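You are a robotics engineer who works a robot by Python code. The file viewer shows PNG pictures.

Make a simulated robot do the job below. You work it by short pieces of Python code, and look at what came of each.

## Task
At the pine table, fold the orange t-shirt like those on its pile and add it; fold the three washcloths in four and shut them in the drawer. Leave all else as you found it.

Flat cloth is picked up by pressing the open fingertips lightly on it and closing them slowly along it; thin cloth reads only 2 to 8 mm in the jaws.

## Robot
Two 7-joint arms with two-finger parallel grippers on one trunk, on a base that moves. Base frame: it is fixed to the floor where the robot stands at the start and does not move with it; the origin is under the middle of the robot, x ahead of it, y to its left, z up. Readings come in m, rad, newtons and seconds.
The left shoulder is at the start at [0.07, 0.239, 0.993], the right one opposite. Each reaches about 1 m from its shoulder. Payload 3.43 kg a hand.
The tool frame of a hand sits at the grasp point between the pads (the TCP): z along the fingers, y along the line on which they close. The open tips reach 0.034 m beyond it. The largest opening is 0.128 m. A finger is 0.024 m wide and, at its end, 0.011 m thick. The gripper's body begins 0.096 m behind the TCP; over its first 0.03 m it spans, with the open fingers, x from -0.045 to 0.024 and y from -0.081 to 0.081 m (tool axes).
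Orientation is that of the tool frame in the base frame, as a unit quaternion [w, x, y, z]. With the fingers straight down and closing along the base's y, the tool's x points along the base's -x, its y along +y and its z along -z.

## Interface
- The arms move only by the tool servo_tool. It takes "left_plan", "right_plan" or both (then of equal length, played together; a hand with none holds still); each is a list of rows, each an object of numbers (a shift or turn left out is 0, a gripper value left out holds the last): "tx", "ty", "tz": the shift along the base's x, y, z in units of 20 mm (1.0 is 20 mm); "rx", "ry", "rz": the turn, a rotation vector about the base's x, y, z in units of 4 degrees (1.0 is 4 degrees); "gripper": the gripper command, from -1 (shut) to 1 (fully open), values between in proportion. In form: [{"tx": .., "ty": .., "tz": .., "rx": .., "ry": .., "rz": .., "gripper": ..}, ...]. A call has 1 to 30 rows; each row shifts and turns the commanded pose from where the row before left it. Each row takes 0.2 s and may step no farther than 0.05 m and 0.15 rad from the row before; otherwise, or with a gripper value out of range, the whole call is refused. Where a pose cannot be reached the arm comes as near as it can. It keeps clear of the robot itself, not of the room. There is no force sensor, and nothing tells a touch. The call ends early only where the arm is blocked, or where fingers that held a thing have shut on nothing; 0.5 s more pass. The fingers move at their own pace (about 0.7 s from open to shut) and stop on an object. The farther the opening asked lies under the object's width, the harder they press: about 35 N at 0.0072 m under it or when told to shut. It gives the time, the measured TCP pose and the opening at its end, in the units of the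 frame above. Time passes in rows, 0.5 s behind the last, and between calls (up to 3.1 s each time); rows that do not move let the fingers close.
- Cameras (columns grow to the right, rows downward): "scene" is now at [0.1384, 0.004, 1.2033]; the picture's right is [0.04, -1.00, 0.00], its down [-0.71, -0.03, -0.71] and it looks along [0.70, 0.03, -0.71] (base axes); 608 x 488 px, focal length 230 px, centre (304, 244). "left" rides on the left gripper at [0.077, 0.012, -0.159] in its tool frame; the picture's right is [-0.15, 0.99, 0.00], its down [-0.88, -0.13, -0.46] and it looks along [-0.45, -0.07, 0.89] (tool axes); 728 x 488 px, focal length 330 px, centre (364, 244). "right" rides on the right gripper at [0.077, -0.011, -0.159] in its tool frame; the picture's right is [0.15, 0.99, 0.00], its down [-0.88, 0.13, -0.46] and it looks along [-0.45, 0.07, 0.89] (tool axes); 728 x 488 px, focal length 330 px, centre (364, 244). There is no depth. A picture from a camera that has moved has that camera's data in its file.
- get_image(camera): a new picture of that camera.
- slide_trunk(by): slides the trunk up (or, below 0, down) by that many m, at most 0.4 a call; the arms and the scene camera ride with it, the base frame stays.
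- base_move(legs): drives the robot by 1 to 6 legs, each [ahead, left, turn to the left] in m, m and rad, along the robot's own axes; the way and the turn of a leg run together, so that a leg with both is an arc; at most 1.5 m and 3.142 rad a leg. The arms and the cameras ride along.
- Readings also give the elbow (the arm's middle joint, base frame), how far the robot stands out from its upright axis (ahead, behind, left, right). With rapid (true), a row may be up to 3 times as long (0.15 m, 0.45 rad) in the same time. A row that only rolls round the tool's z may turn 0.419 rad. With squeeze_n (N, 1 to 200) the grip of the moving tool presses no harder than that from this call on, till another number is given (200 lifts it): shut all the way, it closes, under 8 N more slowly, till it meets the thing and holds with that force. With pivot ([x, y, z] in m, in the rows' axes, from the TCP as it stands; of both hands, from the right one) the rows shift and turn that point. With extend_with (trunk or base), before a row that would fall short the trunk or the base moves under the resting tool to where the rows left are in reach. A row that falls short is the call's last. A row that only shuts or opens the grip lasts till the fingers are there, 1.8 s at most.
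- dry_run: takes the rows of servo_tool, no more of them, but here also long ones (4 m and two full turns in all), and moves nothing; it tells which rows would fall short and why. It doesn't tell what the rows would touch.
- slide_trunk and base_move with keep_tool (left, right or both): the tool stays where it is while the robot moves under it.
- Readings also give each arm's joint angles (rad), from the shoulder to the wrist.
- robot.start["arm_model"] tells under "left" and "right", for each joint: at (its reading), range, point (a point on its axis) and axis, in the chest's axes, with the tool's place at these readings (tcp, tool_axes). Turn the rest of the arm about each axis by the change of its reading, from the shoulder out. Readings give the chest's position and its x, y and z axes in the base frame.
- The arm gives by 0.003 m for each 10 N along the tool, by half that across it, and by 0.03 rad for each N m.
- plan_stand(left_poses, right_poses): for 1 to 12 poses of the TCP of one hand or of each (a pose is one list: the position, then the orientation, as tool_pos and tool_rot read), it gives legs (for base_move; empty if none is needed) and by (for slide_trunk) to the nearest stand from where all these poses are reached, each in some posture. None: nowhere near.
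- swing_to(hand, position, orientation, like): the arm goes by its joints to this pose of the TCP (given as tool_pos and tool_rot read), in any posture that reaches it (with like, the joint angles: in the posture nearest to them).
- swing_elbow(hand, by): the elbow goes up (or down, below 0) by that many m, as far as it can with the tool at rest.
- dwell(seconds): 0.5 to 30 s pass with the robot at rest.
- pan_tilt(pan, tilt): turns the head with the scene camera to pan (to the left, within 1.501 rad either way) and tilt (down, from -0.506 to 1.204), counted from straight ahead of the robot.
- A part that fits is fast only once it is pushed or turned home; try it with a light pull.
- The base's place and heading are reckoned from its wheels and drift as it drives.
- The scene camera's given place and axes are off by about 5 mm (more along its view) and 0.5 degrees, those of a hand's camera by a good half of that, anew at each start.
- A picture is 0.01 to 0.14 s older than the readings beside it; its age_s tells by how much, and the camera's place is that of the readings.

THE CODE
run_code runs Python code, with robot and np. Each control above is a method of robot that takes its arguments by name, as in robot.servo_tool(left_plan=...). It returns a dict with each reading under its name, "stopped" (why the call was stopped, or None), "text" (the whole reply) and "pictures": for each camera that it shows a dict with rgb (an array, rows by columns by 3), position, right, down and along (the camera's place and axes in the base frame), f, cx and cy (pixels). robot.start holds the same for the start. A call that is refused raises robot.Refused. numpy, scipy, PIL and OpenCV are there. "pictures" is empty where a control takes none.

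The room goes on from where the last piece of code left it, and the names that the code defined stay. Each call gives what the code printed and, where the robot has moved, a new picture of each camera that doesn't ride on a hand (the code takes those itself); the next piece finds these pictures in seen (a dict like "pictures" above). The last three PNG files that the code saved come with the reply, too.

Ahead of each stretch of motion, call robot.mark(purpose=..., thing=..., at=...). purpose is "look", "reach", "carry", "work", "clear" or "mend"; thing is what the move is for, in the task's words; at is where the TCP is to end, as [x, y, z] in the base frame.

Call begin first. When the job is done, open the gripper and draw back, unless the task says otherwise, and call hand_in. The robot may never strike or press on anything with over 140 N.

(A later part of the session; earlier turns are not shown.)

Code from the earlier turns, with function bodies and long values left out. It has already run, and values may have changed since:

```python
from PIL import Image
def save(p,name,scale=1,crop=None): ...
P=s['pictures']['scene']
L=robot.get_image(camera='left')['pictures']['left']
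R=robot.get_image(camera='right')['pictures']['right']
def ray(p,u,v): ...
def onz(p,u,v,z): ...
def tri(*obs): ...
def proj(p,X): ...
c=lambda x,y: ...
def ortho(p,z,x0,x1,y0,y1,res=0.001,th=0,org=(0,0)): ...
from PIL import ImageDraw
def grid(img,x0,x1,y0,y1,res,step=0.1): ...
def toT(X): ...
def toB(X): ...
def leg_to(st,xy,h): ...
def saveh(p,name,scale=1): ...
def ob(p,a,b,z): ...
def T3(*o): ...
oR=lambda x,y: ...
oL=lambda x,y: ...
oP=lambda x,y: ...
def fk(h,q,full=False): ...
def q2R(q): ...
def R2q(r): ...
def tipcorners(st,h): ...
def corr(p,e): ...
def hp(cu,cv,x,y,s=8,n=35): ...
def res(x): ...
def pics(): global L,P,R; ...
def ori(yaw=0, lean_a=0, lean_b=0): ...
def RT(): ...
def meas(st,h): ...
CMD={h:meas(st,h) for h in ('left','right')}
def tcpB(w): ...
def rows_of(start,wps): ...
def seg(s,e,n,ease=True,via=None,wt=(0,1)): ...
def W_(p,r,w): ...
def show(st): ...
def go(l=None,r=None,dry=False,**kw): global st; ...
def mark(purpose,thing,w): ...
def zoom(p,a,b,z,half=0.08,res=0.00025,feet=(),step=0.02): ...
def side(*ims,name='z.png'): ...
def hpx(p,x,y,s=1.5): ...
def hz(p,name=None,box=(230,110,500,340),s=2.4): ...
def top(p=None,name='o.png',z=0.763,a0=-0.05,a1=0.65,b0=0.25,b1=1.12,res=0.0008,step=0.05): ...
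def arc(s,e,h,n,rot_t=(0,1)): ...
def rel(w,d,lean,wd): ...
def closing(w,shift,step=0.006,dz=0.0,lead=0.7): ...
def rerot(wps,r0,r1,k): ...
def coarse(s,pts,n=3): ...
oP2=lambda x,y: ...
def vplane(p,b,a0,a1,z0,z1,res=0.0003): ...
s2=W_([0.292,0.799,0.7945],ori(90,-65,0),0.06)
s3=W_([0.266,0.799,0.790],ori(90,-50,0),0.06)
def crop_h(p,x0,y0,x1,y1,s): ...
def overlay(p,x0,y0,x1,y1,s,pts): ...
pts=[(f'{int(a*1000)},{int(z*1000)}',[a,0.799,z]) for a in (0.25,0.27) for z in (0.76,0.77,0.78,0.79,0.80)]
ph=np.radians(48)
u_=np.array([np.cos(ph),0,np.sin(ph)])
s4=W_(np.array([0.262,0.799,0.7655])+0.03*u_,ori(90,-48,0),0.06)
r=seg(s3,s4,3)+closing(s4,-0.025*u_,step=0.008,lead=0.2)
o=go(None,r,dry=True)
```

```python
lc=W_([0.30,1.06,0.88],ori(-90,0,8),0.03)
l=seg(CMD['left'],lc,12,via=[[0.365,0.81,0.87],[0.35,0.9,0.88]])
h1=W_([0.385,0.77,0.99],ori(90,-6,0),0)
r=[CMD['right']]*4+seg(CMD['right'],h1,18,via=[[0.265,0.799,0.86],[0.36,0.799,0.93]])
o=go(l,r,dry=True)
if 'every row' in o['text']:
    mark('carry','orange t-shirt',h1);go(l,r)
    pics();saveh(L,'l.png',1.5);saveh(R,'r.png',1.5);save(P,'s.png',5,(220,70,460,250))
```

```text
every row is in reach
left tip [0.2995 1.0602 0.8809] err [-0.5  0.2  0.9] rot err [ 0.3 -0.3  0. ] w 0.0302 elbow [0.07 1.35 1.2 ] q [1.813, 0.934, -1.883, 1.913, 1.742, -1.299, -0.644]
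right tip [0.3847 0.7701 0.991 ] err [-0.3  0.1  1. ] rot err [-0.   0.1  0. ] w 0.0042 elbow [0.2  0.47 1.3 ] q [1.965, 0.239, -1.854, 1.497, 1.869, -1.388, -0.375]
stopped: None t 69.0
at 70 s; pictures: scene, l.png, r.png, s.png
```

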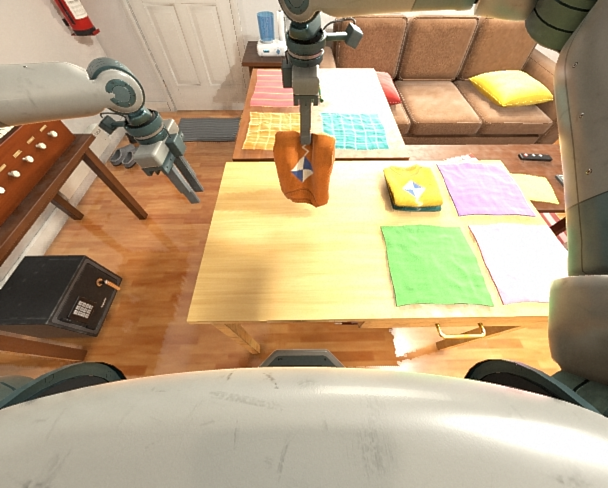

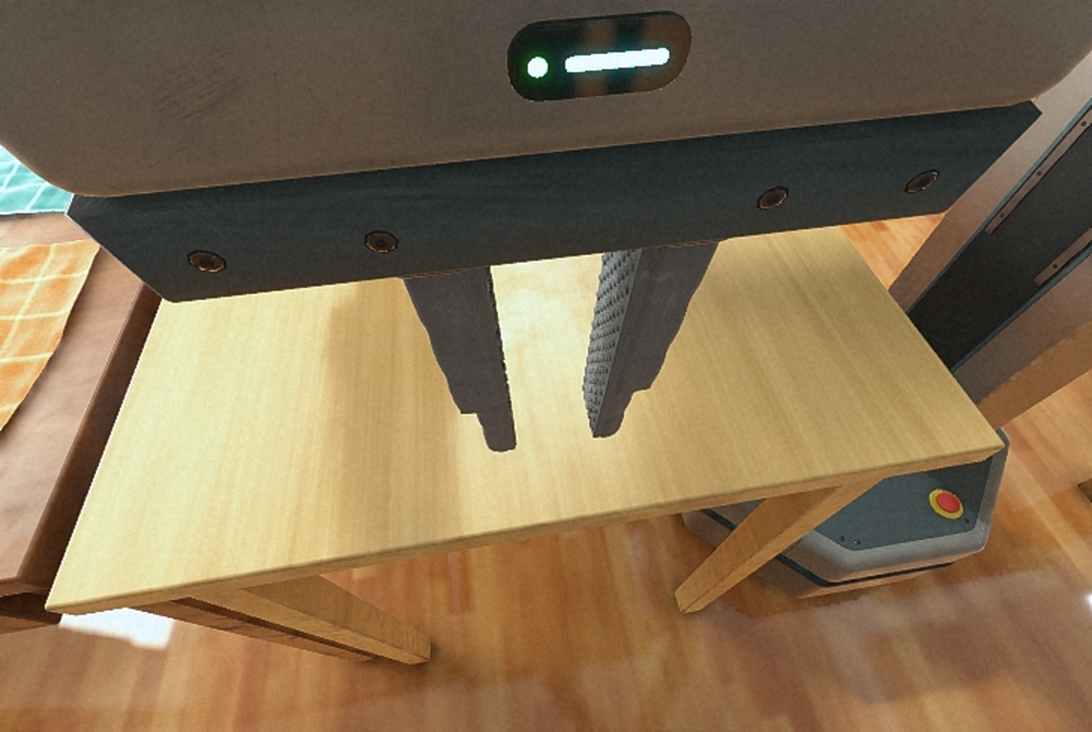

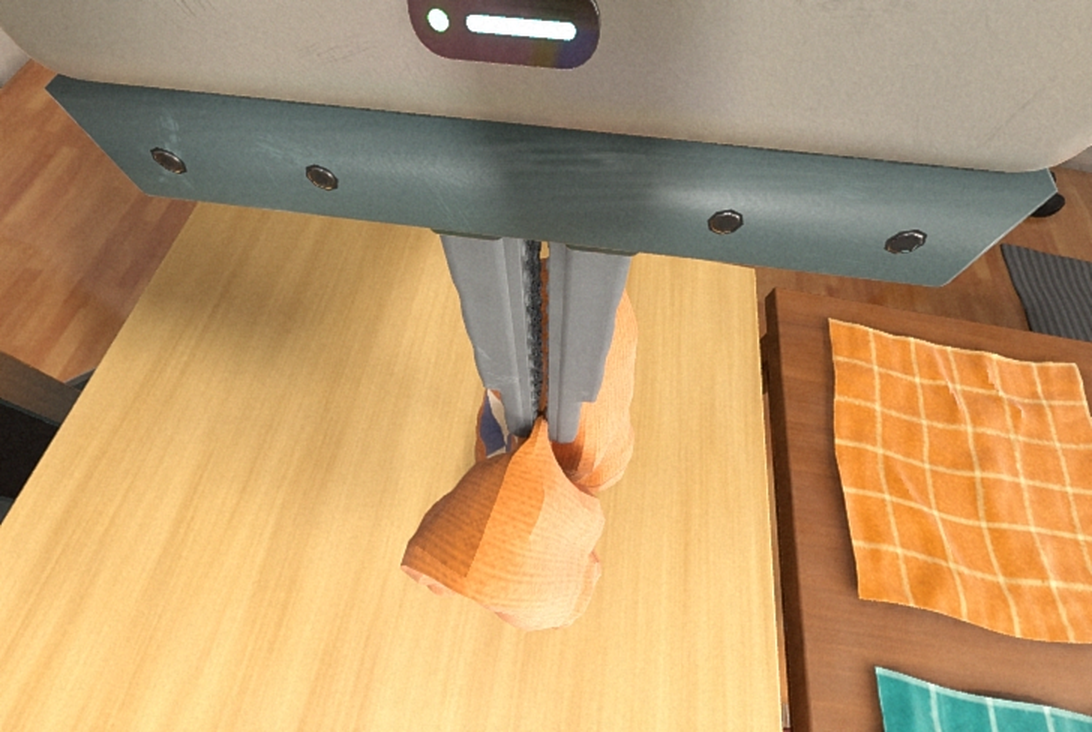

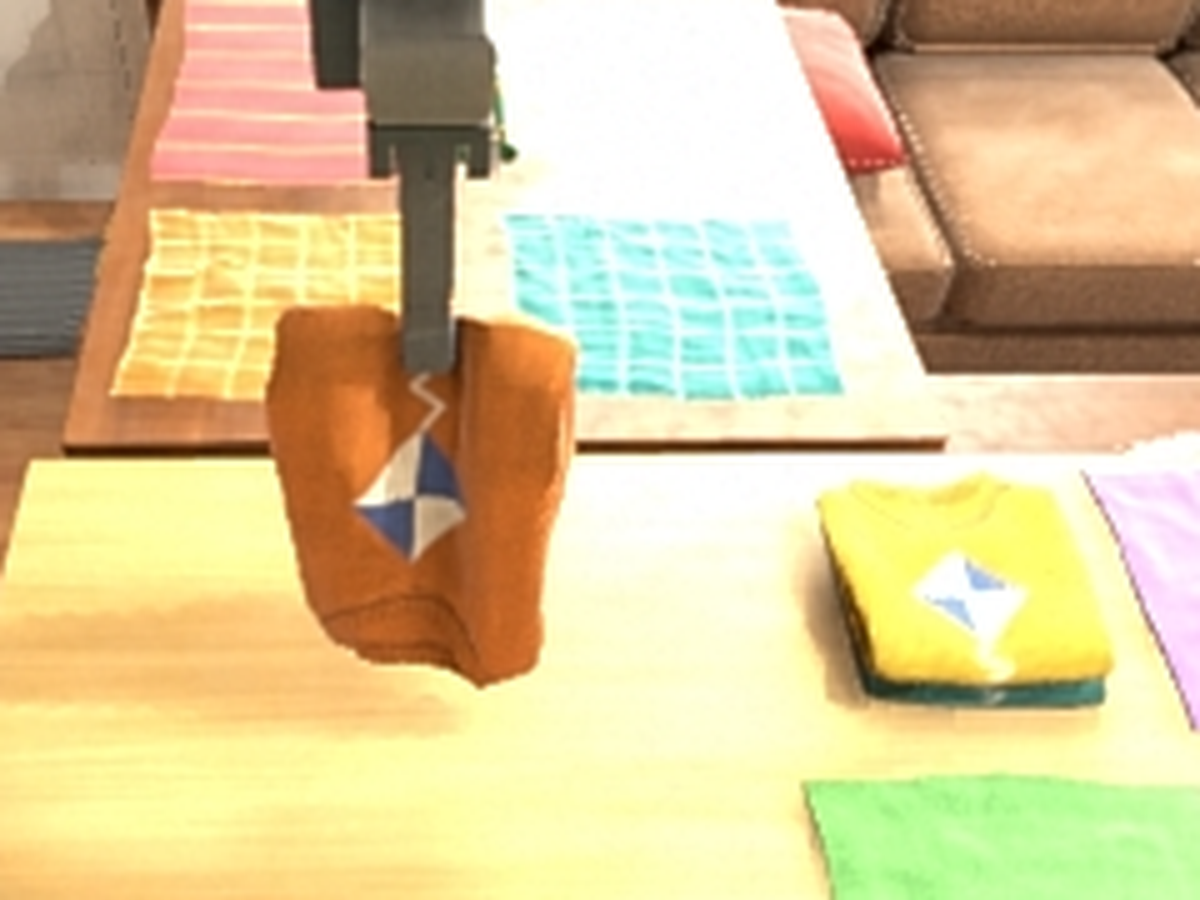

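```python
top(name='o.png',z=0.795,a0=0.28,a1=0.62,b0=0.22,b1=0.58,res=0.0005,step=0.02)
n=26;r=[]
p0=CMD['right'][0];p1=np.array([0.46,0.393,1.015])
for i in range(1,n+1):
    t=i/n;u=0.75*t+0.25*(3*t*t-2*t**3)
    p=p0*(1-u)+p1*u+np.array([-0.02,0,0.018])*np.sin(np.pi*u)
    r.append((p,ori(90-180*u,-6-14*u**3,0),0))
o=go(None,r,dry=True)
if 'every row' in o['text']:
    mark('carry','orange t-shirt',r[-1]);go(None,r)
    pics();saveh(R,'r.png',1.5);save(P,'s.png',5,(300,60,540,240))
```

```text
every row is in reach
left tip [0.2995 1.0595 0.8814] err [-0.5 -0.5  1.4] rot err [ 0.3 -0.3  0. ] w 0.0302 elbow [0.07 1.35 1.2 ] q [1.813, 0.934, -1.883, 1.909, 1.744, -1.3, -0.646]
right tip [0.46   0.3916 1.015 ] err [-0.  -1.4  0. ] rot err [-0.   0.   0.1] w 0.0041 elbow [0.06 0.24 1.29] q [2.149, 0.859, -2.142, 1.553, 1.733, -1.18, 2.194]
stopped: None t 75.8
at 77 s; pictures: scene, o.png, r.png, s.png
```

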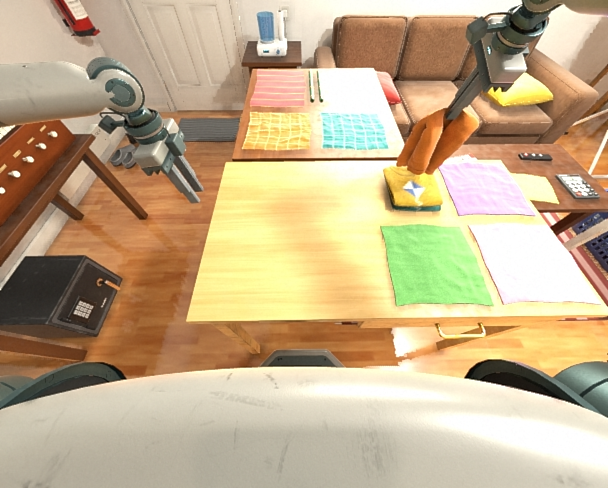

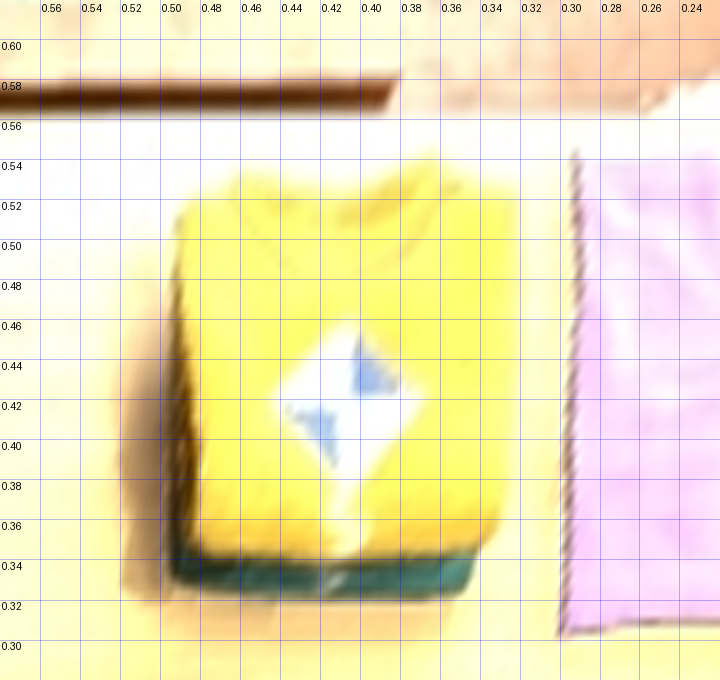

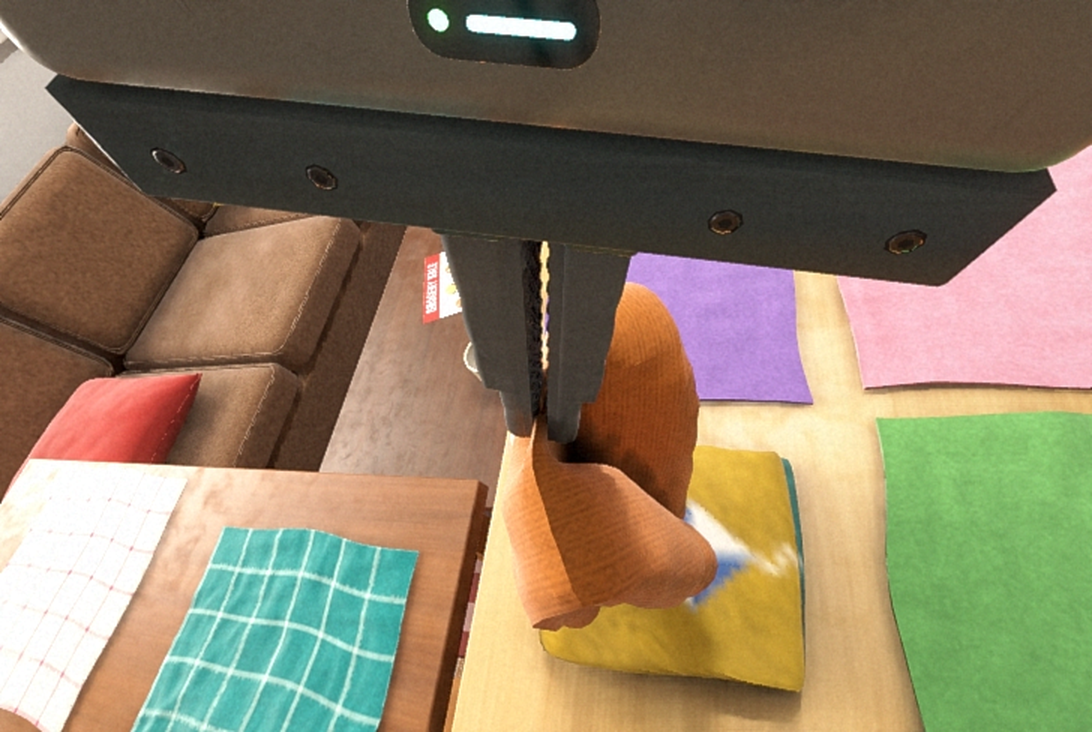

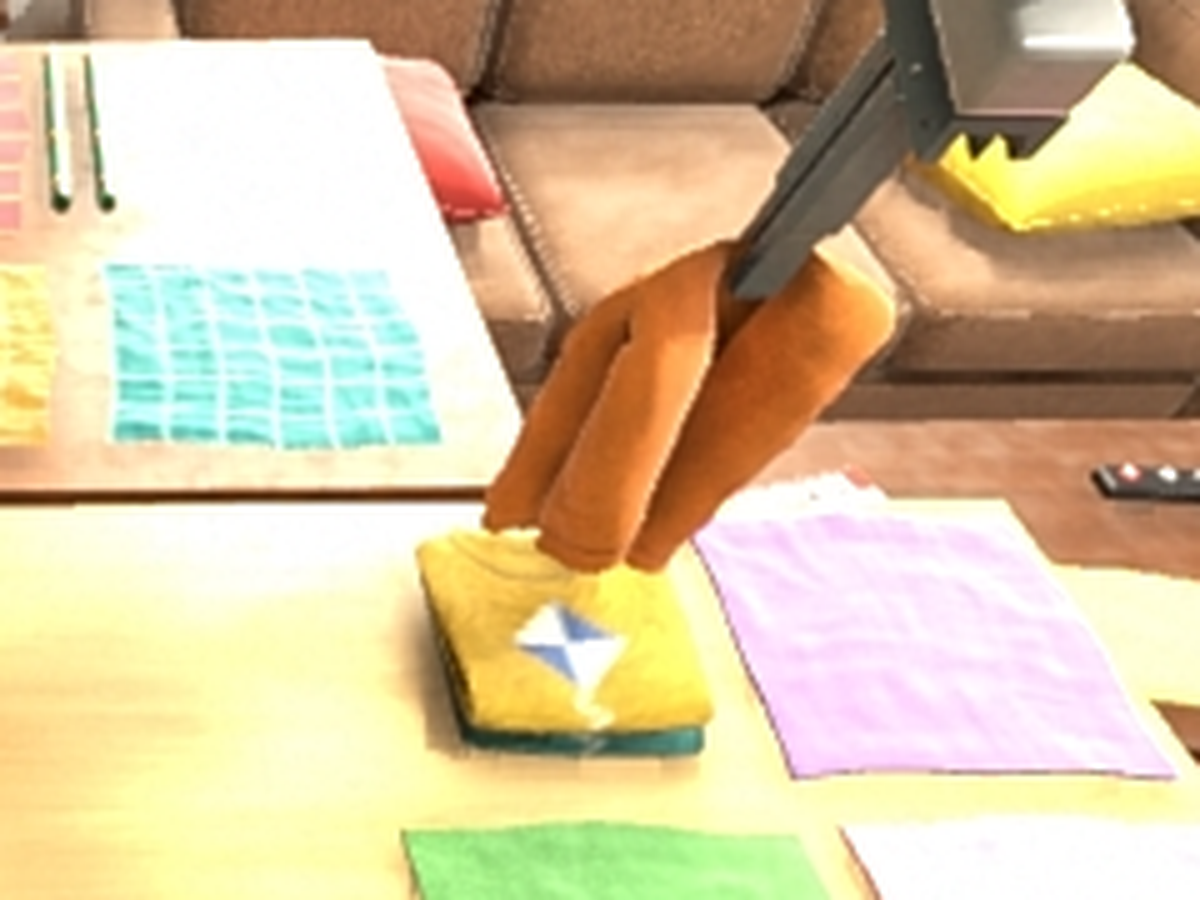

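```python
sp=lambda x,y:(P,300+x/5,60+y/5)
print('nl',T3(hpx(R,801,690),sp(474,722)))
print('nr',T3(hpx(R,779,452),sp(712,716)))
print('fl',T3(hpx(R,541,643),sp(417,547)))
print('tail',T3(hpx(R,790,555),sp(600,712)))
for nme,q in dict(chestL=(487,527),hemL=(545,555),hemLin=(610,568),hemR=(660,570)).items():
    o_,d_=ray(*sp(*q));print(nme,[toT(o_+d_*(z-o_[2])/d_[2]).round(3) for z in (0.82,0.84)])
top(R,'o.png',z=0.795,a0=0.28,a1=0.62,b0=0.22,b1=0.58,res=0.0005,step=0.02)
```

```text
nl (array([0.3558, 0.4807, 0.7874]), array([0.0001, 0.0001]))
nr (array([0.3594, 0.3268, 0.7891]), array([0.0009, 0.0009]))
fl (array([0.5337, 0.4814, 0.7792]), array([0.0004, 0.0004]))
tail (array([0.3573, 0.4023, 0.795 ]), array([0.0006, 0.0006]))
chestL [array([0.504, 0.451, 0.82 ]), array([0.479, 0.463, 0.84 ])]
hemL [array([0.476, 0.418, 0.82 ]), array([0.452, 0.432, 0.84 ])]
hemLin [array([0.463, 0.378, 0.82 ]), array([0.439, 0.393, 0.84 ])]
hemR [array([0.461, 0.345, 0.82 ]), array([0.438, 0.362, 0.84 ])]
at 77 s; pictures: o.png
```

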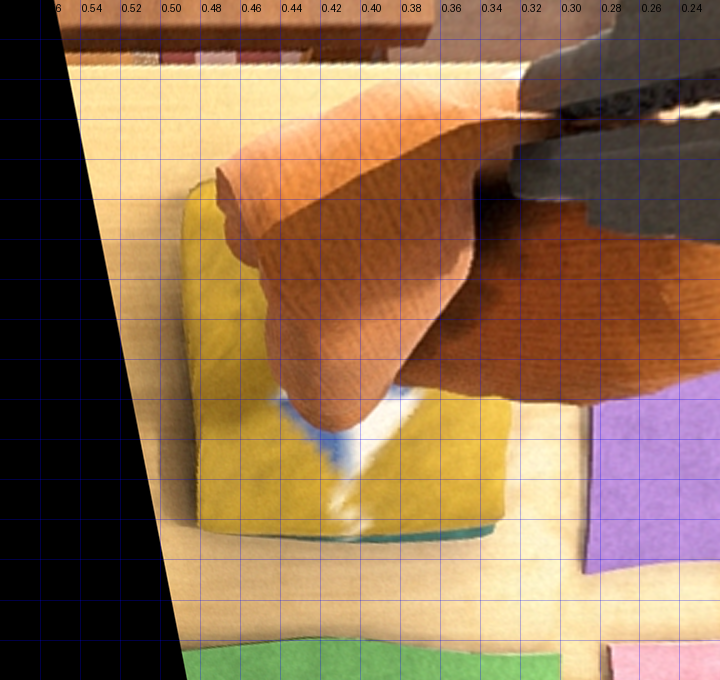

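```python
a1=W_([0.555,0.403,0.99],ori(-90,-38,0),0);a2=W_([0.455,0.403,0.875],ori(-90,-58,0),0)
r=seg(CMD['right'],a1,8,via=[[0.52,0.40,1.015]])+seg(a1,a2,11,via=[[0.535,0.403,0.935]])
a3=W_([0.374,0.403,0.812],ori(-90,-66,0),0)
o=go(None,r+seg(a2,a3,8),dry=True)
if 'every row' in o['text']:
    mark('carry','orange t-shirt',a3);go(None,r)
    pics();saveh(R,'r.png',1.5);save(P,'s.png',7,(340,110,510,240))
```

```text
every row is in reach
left tip [0.2996 1.0593 0.8814] err [-0.4 -0.7  1.4] rot err [ 0.3 -0.3  0. ] w 0.0302 elbow [0.07 1.35 1.2 ] q [1.82, 0.932, -1.895, 1.909, 1.747, -1.293, -0.648]
right tip [0.4546 0.4032 0.876 ] err [-0.4  0.2  1. ] rot err [-0.1  0.  -0.2] w 0.0041 elbow [-0.    0.16  1.09] q [1.323, 1.157, -1.614, 2.053, 0.335, -0.925, 2.953]
stopped: None t 81.8
at 84 s; pictures: scene, r.png, s.png
```

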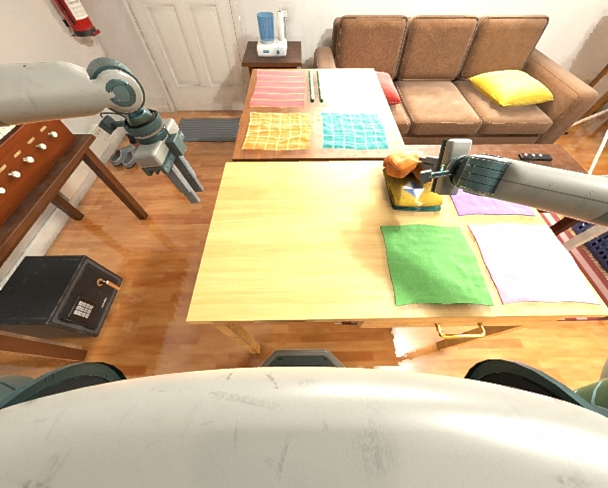

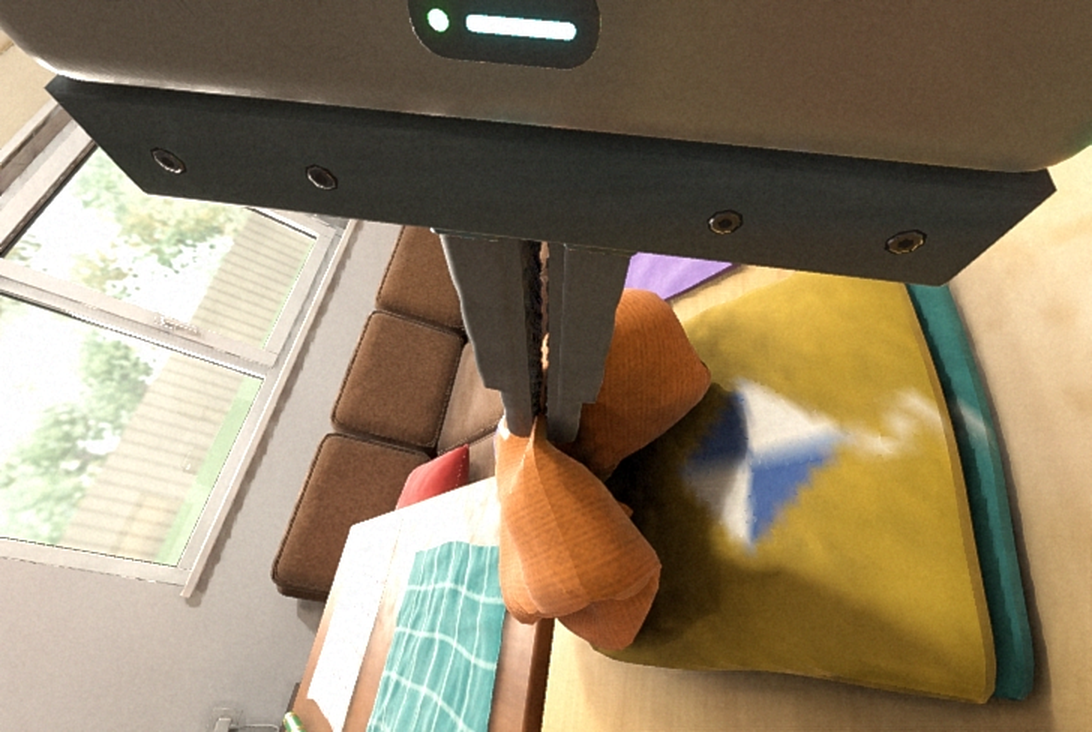

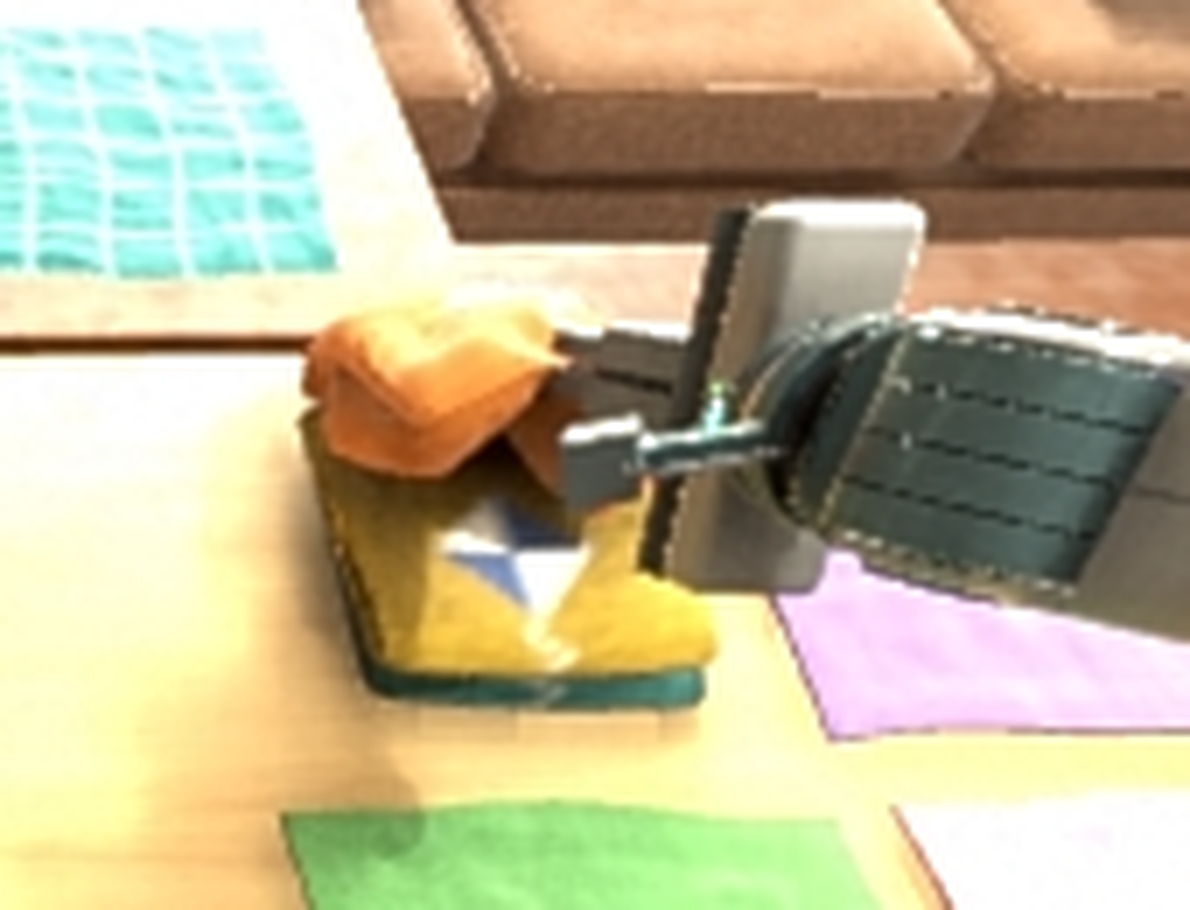

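```python
a3=W_([0.374,0.403,0.814],ori(-90,-66,0),0)
r=seg(a2,a3,11,via=[[0.42,0.403,0.835]])
o=go(None,r,dry=True)
if 'every row' in o['text']:
    mark('carry','orange t-shirt',a3);go(None,r)
    pics();saveh(R,'r.png',1.5);save(P,'s.png',7,(340,120,510,250))
```

```text
every row is in reach
left tip [0.2996 1.0594 0.8814] err [-0.4 -0.6  1.4] rot err [ 0.3 -0.3  0. ] w 0.0302 elbow [0.07 1.35 1.2 ] q [1.82, 0.932, -1.894, 1.908, 1.749, -1.295, -0.649]
right tip [0.3737 0.4027 0.815 ] err [-0.3 -0.3  1. ] rot err [-0.1  0.2  0. ] w 0.0041 elbow [-0.09  0.15  0.99] q [0.51, 1.196, -0.993, 2.204, -0.12, -0.941, 3.011]
stopped: None t 90.7
at 93 s; pictures: scene, r.png, s.png
```

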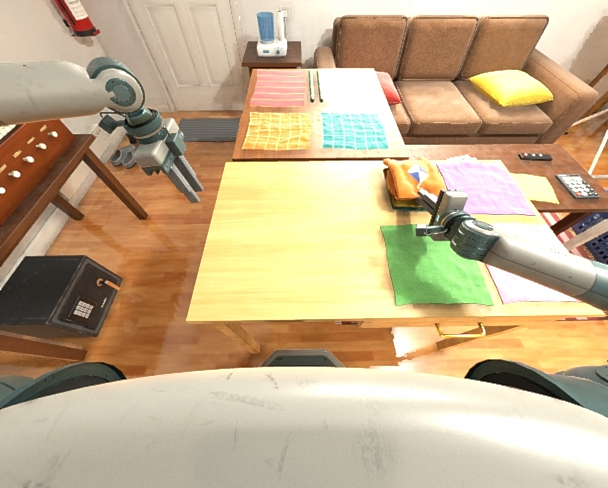

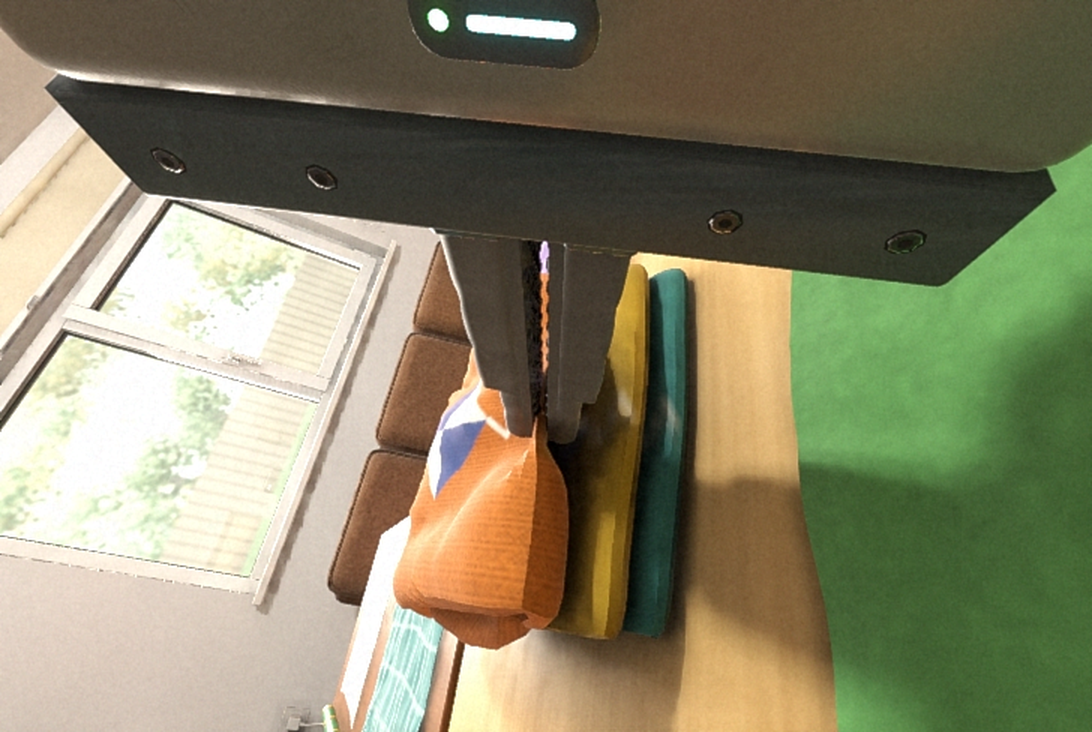

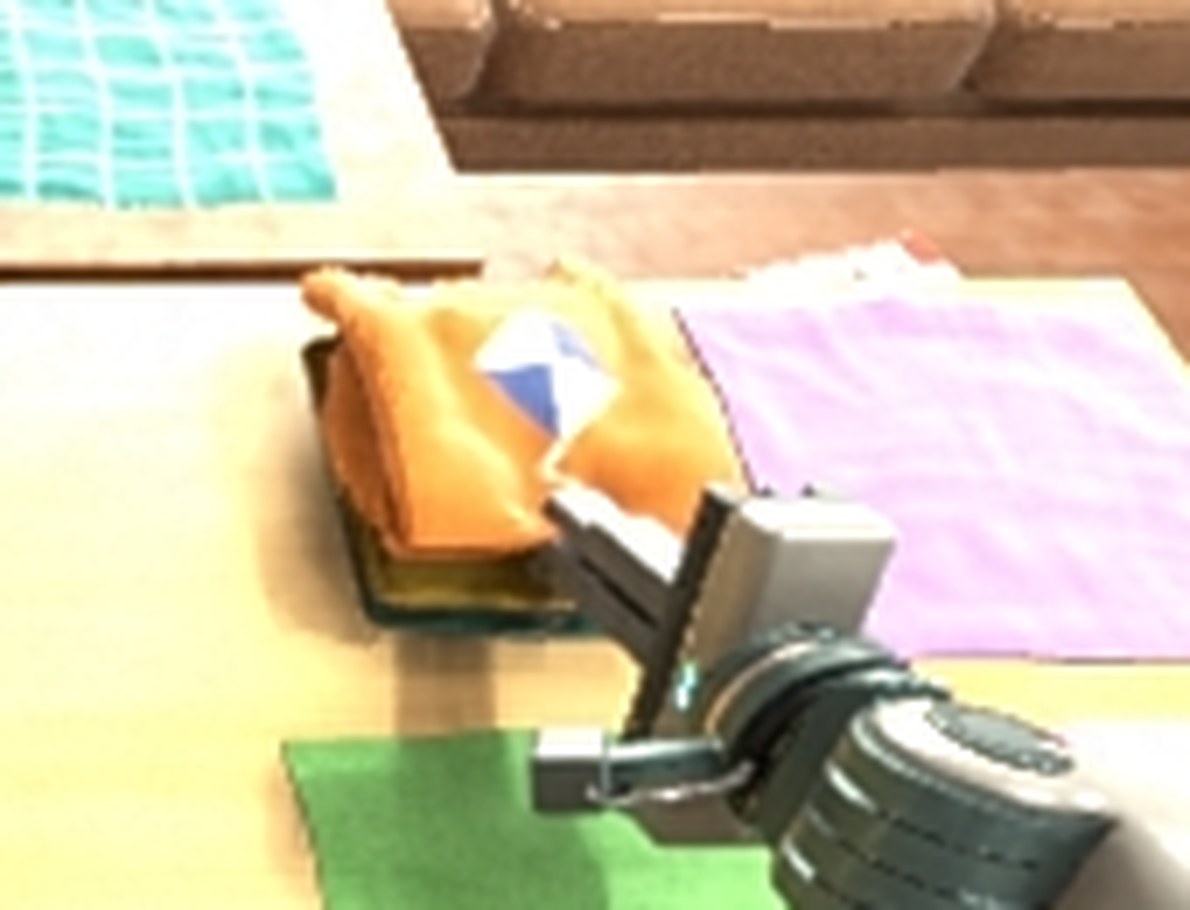

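```python
sp=lambda x,y:(P,340+x/7,120+y/7)
print('near-left fold',T3(hpx(R,535,617),sp(410,548)))
print('left hem lobe',T3(hpx(R,490,646),sp(328,430)))
print('kite near',T3(hpx(R,478,415),sp(555,437)))
print('kite left',T3(hpx(R,436,497),sp(476,368)))
print('left shoulder',T3(hpx(R,396,592),sp(303,287)))
print('yellow nl',T3(hpx(R,615,637),sp(385,605)))
crop_h(R,220,220,480,450,4).save('z.png')
```

```text
near-left fold (array([0.3573, 0.4769, 0.8131]), array([0.0003, 0.0003]))
left hem lobe (array([0.4506, 0.4909, 0.7952]), array([0.0016, 0.0016]))
kite near (array([0.4066, 0.4033, 0.8331]), array([0.0039, 0.0039]))
kite left (array([0.4495, 0.4324, 0.8355]), array([0.0011, 0.0011]))
left shoulder (array([0.5295, 0.485 , 0.8248]), array([0.0108, 0.0108]))
yellow nl (array([0.3493, 0.4797, 0.7867]), array([0.002, 0.002]))
at 93 s; pictures: z.png
```

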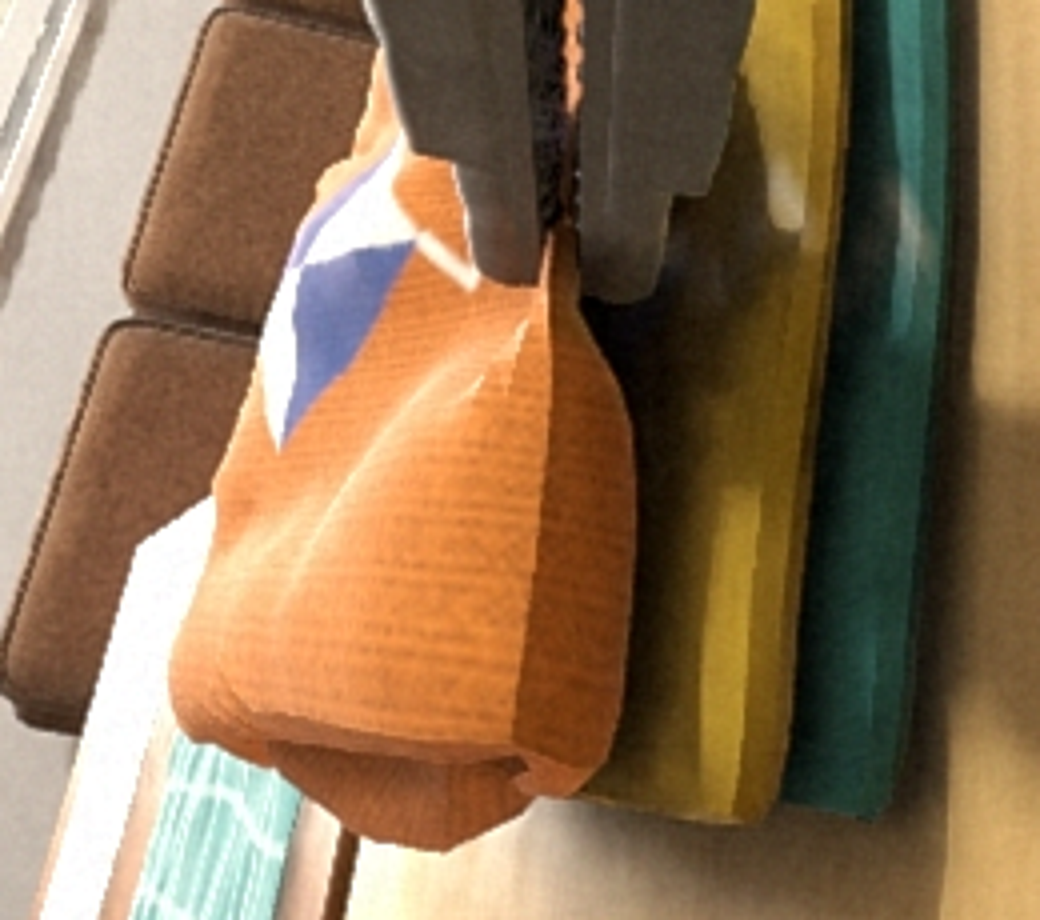

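```python
b1=W_([0.369,0.403,0.810],ori(-90,-64,0),0)
b2=W_([0.371,0.403,0.816],ori(-90,-64,0),0.022)
b3=W_([0.335,0.403,0.830],ori(-90,-58,0),0.03)
b4=W_([0.40,0.403,0.885],ori(0,0,0),0.10)
r=seg(a3,b1,2)+seg(b1,b2,2,wt=(0,0.5))+seg(b2,b3,4)
n=17
for i in range(1,n+1):
    t=i/n;u=0.7*t+0.3*(3*t*t-2*t**3)
    p=(1-u)**2*b3[0]+2*u*(1-u)*np.array([0.33,0.403,0.895])+u*u*b4[0]
    r.append((p,ori(-90+90*u,-58*(1-u),0),0.03+0.07*u))
o=go(None,r,dry=True)
if 'every row' in o['text']:
    mark('clear','orange t-shirt',b4);go(None,r)
    pics();saveh(R,'r.png',1.5);save(P,'s.png',7,(340,120,510,250))
```

```text
every row is in reach
left tip [0.2995 1.0596 0.8815] err [-0.5 -0.4  1.5] rot err [ 0.3 -0.3  0. ] w 0.0302 elbow [0.07 1.35 1.2 ] q [1.822, 0.934, -1.894, 1.911, 1.749, -1.295, -0.648]
right tip [0.3991 0.4038 0.8857] err [-0.9  0.8  0.7] rot err [0.2 0.  0. ] w 0.1001 elbow [0.11 0.24 1.08] q [1.335, 0.836, -1.136, 1.492, 1.389, -1.808, 0.602]
stopped: None t 99.5
at 99 s; pictures: scene, r.png, s.png
```

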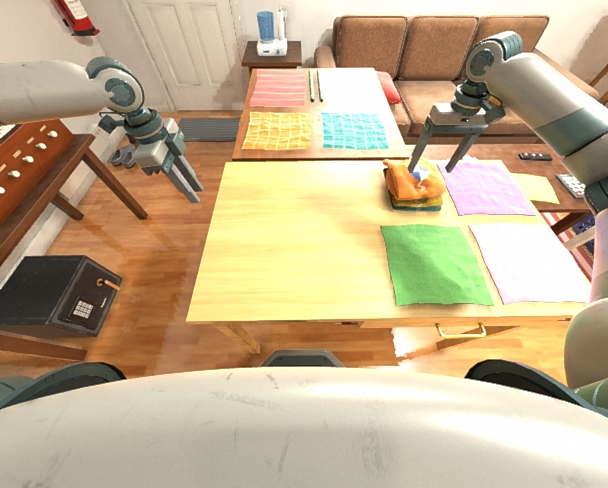

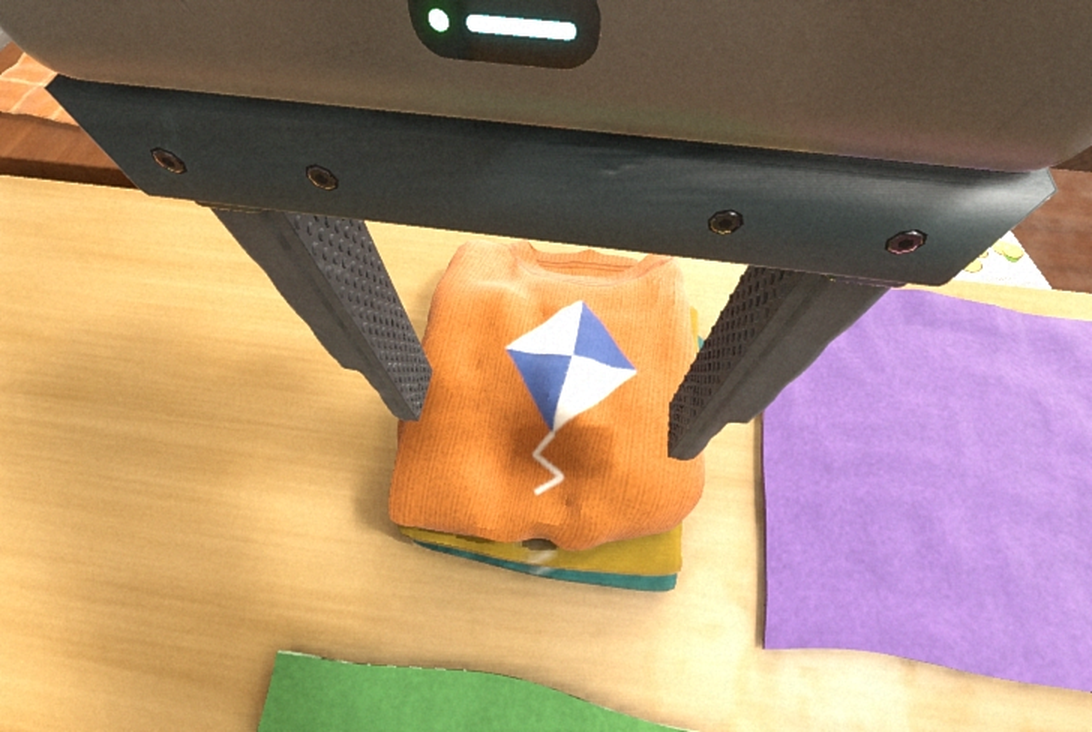

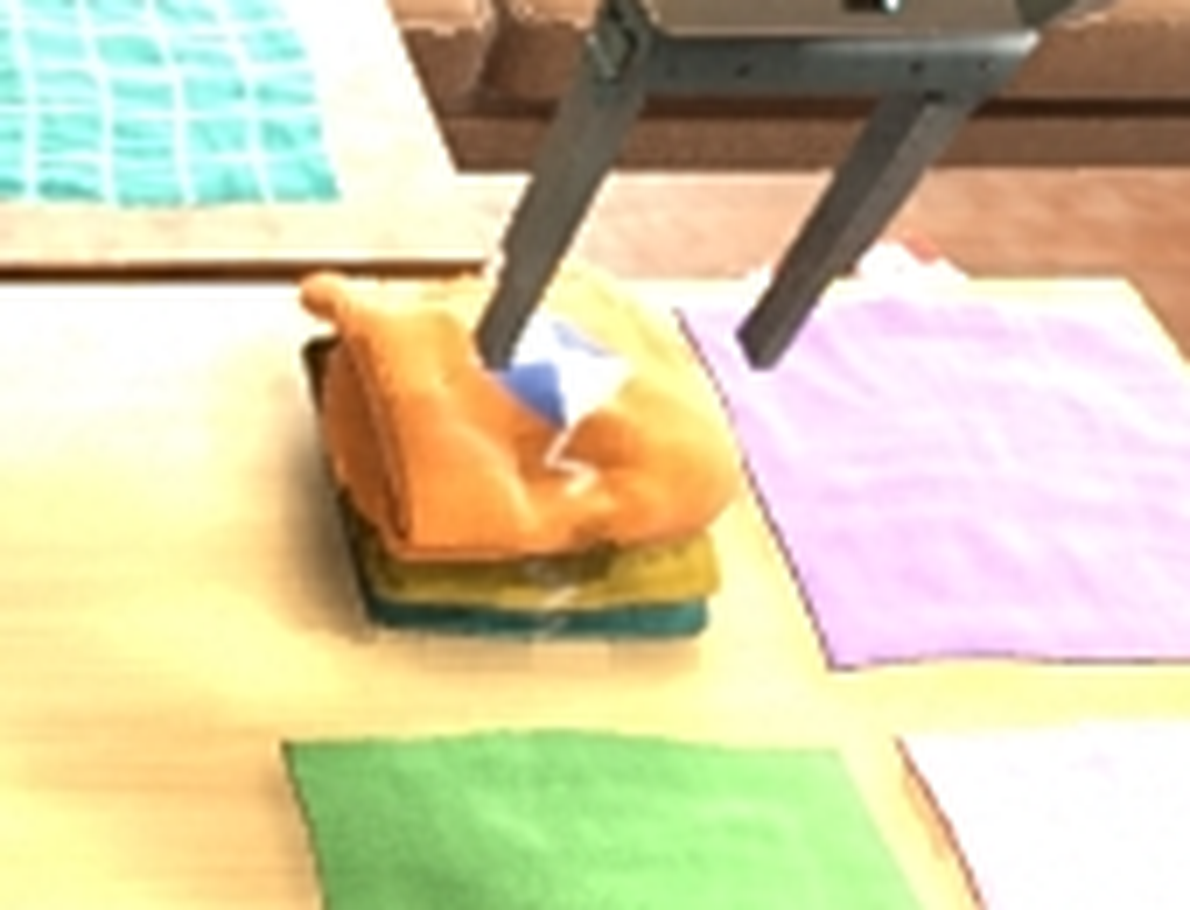

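```python
sp=lambda x,y:(P,340+x/7,120+y/7)
print('kite near',T3(hpx(R,554,430),sp(566,428)))
print('kite right',T3(hpx(R,637,372),sp(626,362)))
print('tail end',T3(hpx(R,536,493),sp(566,492)))
print('near-left',T3(hpx(R,391,521),sp(410,545)))
print('left shoulder',T3(hpx(R,465,243),sp(310,280)))
print('yellow nr',T3(hpx(R,682,572),sp(718,588)))
top(R,'o.png',z=0.82,a0=0.28,a1=0.62,b0=0.22,b1=0.58,res=0.0005,step=0.02)
```

```text
kite near (array([0.4113, 0.4014, 0.8328]), array([0.0006, 0.0006]))
kite right (array([0.4508, 0.3626, 0.8356]), array([0.0021, 0.0021]))
tail end (array([0.3802, 0.406 , 0.8239]), array([0.0007, 0.0007]))
near-left (array([0.3574, 0.4774, 0.814 ]), array([0.0008, 0.0008]))
left shoulder (array([0.548 , 0.4831, 0.8064]), array([0.0012, 0.0012]))
yellow nr (array([0.3588, 0.3239, 0.7847]), array([0.0016, 0.0016]))
at 99 s; pictures: o.png
```

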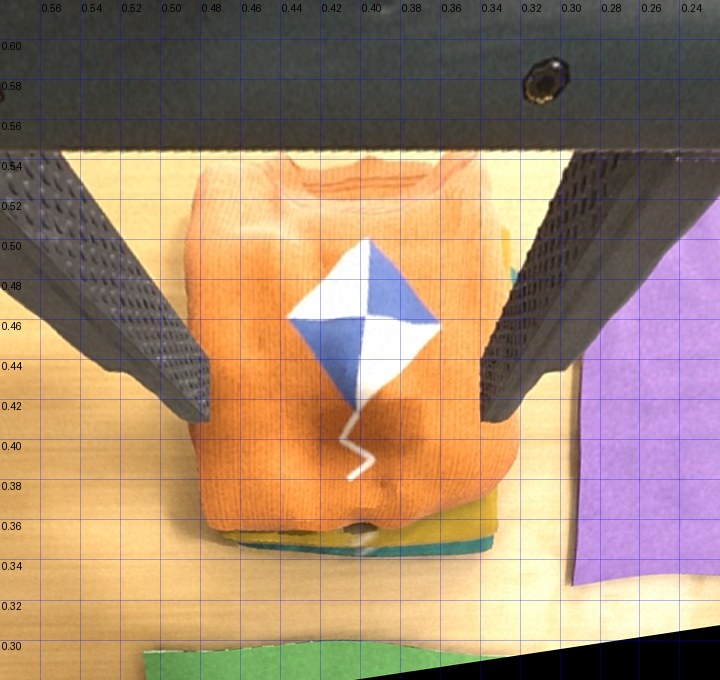

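```python
p1=W_([0.465,0.403,0.803],ori(),0.06);p1u=W_([0.44,0.403,0.855],ori(),0.085)
p2=W_([0.385,0.403,0.805],ori(),0.10);p2u=W_([0.385,0.403,0.875],ori(),0.10)
r=seg(CMD['right'],p1,8,via=[[0.465,0.403,0.875]],wt=(0,0.5))+[p1]*2+seg(p1,p1u,4,via=[[0.465,0.403,0.85]],wt=(0.6,1))+seg(p1u,p2,6,via=[[0.385,0.403,0.86]],wt=(0,0.4))+[p2]*2+seg(p2,p2u,5)
o=go(None,r,dry=True)
if 'every row' in o['text']:
    mark('work','orange t-shirt',p2);go(None,r)
    pics();saveh(R,'r.png',1.5);save(P,'s.png',7,(340,120,510,250))
```

```text
every row is in reach
left tip [0.2996 1.0595 0.8815] err [-0.4 -0.5  1.5] rot err [ 0.3 -0.3  0. ] w 0.0302 elbow [0.07 1.35 1.2 ] q [1.822, 0.934, -1.894, 1.911, 1.749, -1.295, -0.648]
right tip [0.3843 0.4035 0.8755] err [-0.7  0.5  0.5] rot err [-0.1 -0.2  0.1] w 0.1001 elbow [0.09 0.23 1.08] q [1.307, 0.867, -1.133, 1.56, 1.388, -1.794, 0.635]
stopped: None t 105.3
at 105 s; pictures: scene, r.png, s.png
```

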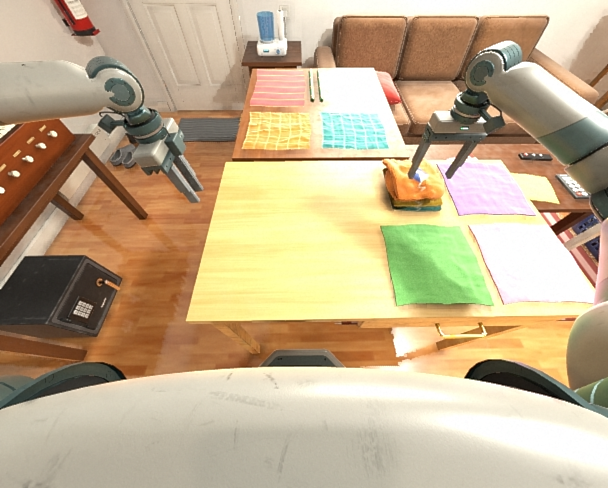

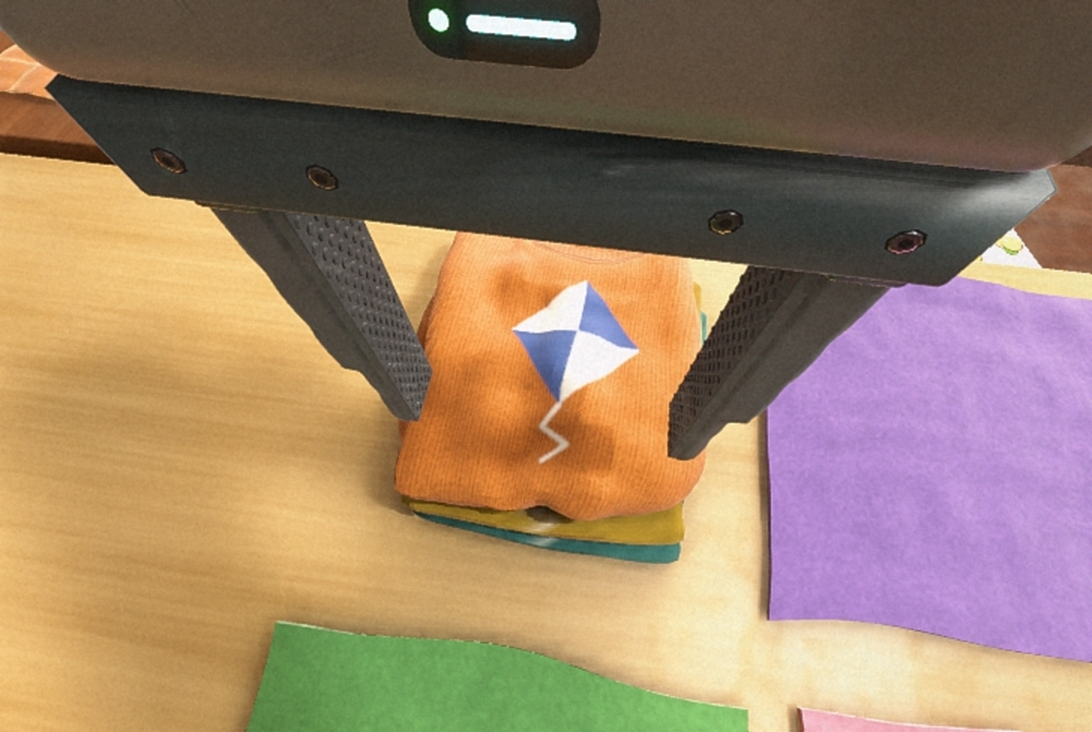

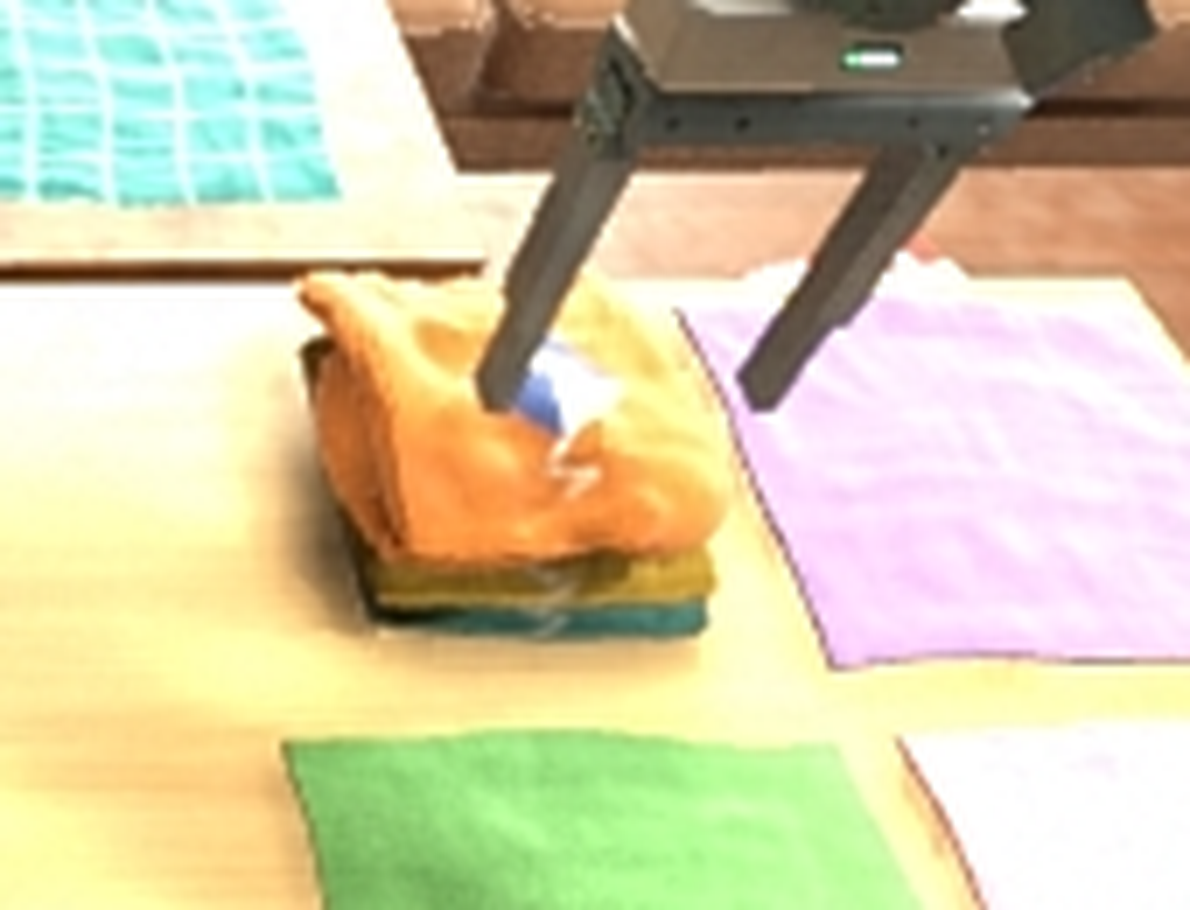

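```python
print('kite near',T3(hpx(R,561,403),sp(562,435)))
print('kite right',T3(hpx(R,639,352),sp(618,388)))
print('tail end',T3(hpx(R,541,461),sp(565,494)))
print('near-left',T3(hpx(R,396,486),sp(410,548)))
print('yellow nr',T3(hpx(R,684,540),sp(716,588)))
top(R,'o.png',z=0.815,a0=0.28,a1=0.62,b0=0.22,b1=0.58,res=0.0005,step=0.02)
acc=np.mean([robot.get_image(camera='scene')['pictures']['scene']['rgb'].astype(float) for i in range(4)],0)
Image.fromarray((255*(acc/255)**2.0).astype(np.uint8)).crop((372,145,462,220)).resize((1170,975),Image.BICUBIC).save('s.png')
saveh(L,'l.png')
for q in ((890,310),(1092,85),(945,368),(1092,215),(985,425),(1092,335)):
    o_,d_=ray(*hpx(L,*q));o_=toT(o_);d_=RT().inv().apply(d_)
    print(q,[ (o_+d_*(b-o_[1])/d_[1]).round(3) for b in (0.70,0.78,0.86)])
```

```text
kite near (array([0.4116, 0.4   , 0.8268]), array([0.0018, 0.0018]))
kite right (array([0.4512, 0.3604, 0.8204]), array([0.0011, 0.0011]))
tail end (array([0.3804, 0.4054, 0.8215]), array([0.0012, 0.0012]))
near-left (array([0.3588, 0.4765, 0.8107]), array([0.0003, 0.0003]))
yellow nr (array([0.3599, 0.3242, 0.7831]), array([0.0014, 0.0014]))
(890, 310) [array([-0.315,  0.7  ,  0.432]), array([-0.206,  0.78 ,  0.541]), array([-0.097,  0.86 ,  0.651])]
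(1092, 85) [array([-0.336,  0.7  ,  0.788]), array([-0.224,  0.78 ,  0.835]), array([-0.111,  0.86 ,  0.883])]
(945, 368) [array([-0.564,  0.7  ,  0.207]), array([-0.412,  0.78 ,  0.355]), array([-0.26 ,  0.86 ,  0.504])]
(1092, 215) [array([-0.521,  0.7  ,  0.595]), array([-0.377,  0.78 ,  0.676]), array([-0.232,  0.86 ,  0.757])]
(985, 425) [array([-0.914,  0.7  , -0.14 ]), array([-0.701,  0.78 ,  0.068]), array([-0.488,  0.86 ,  0.277])]
(1092, 335) [array([-0.842,  0.7  ,  0.26 ]), array([-0.641,  0.78 ,  0.399]), array([-0.441,  0.86 ,  0.538])]
at 105 s; pictures: o.png, s.png, l.png
```

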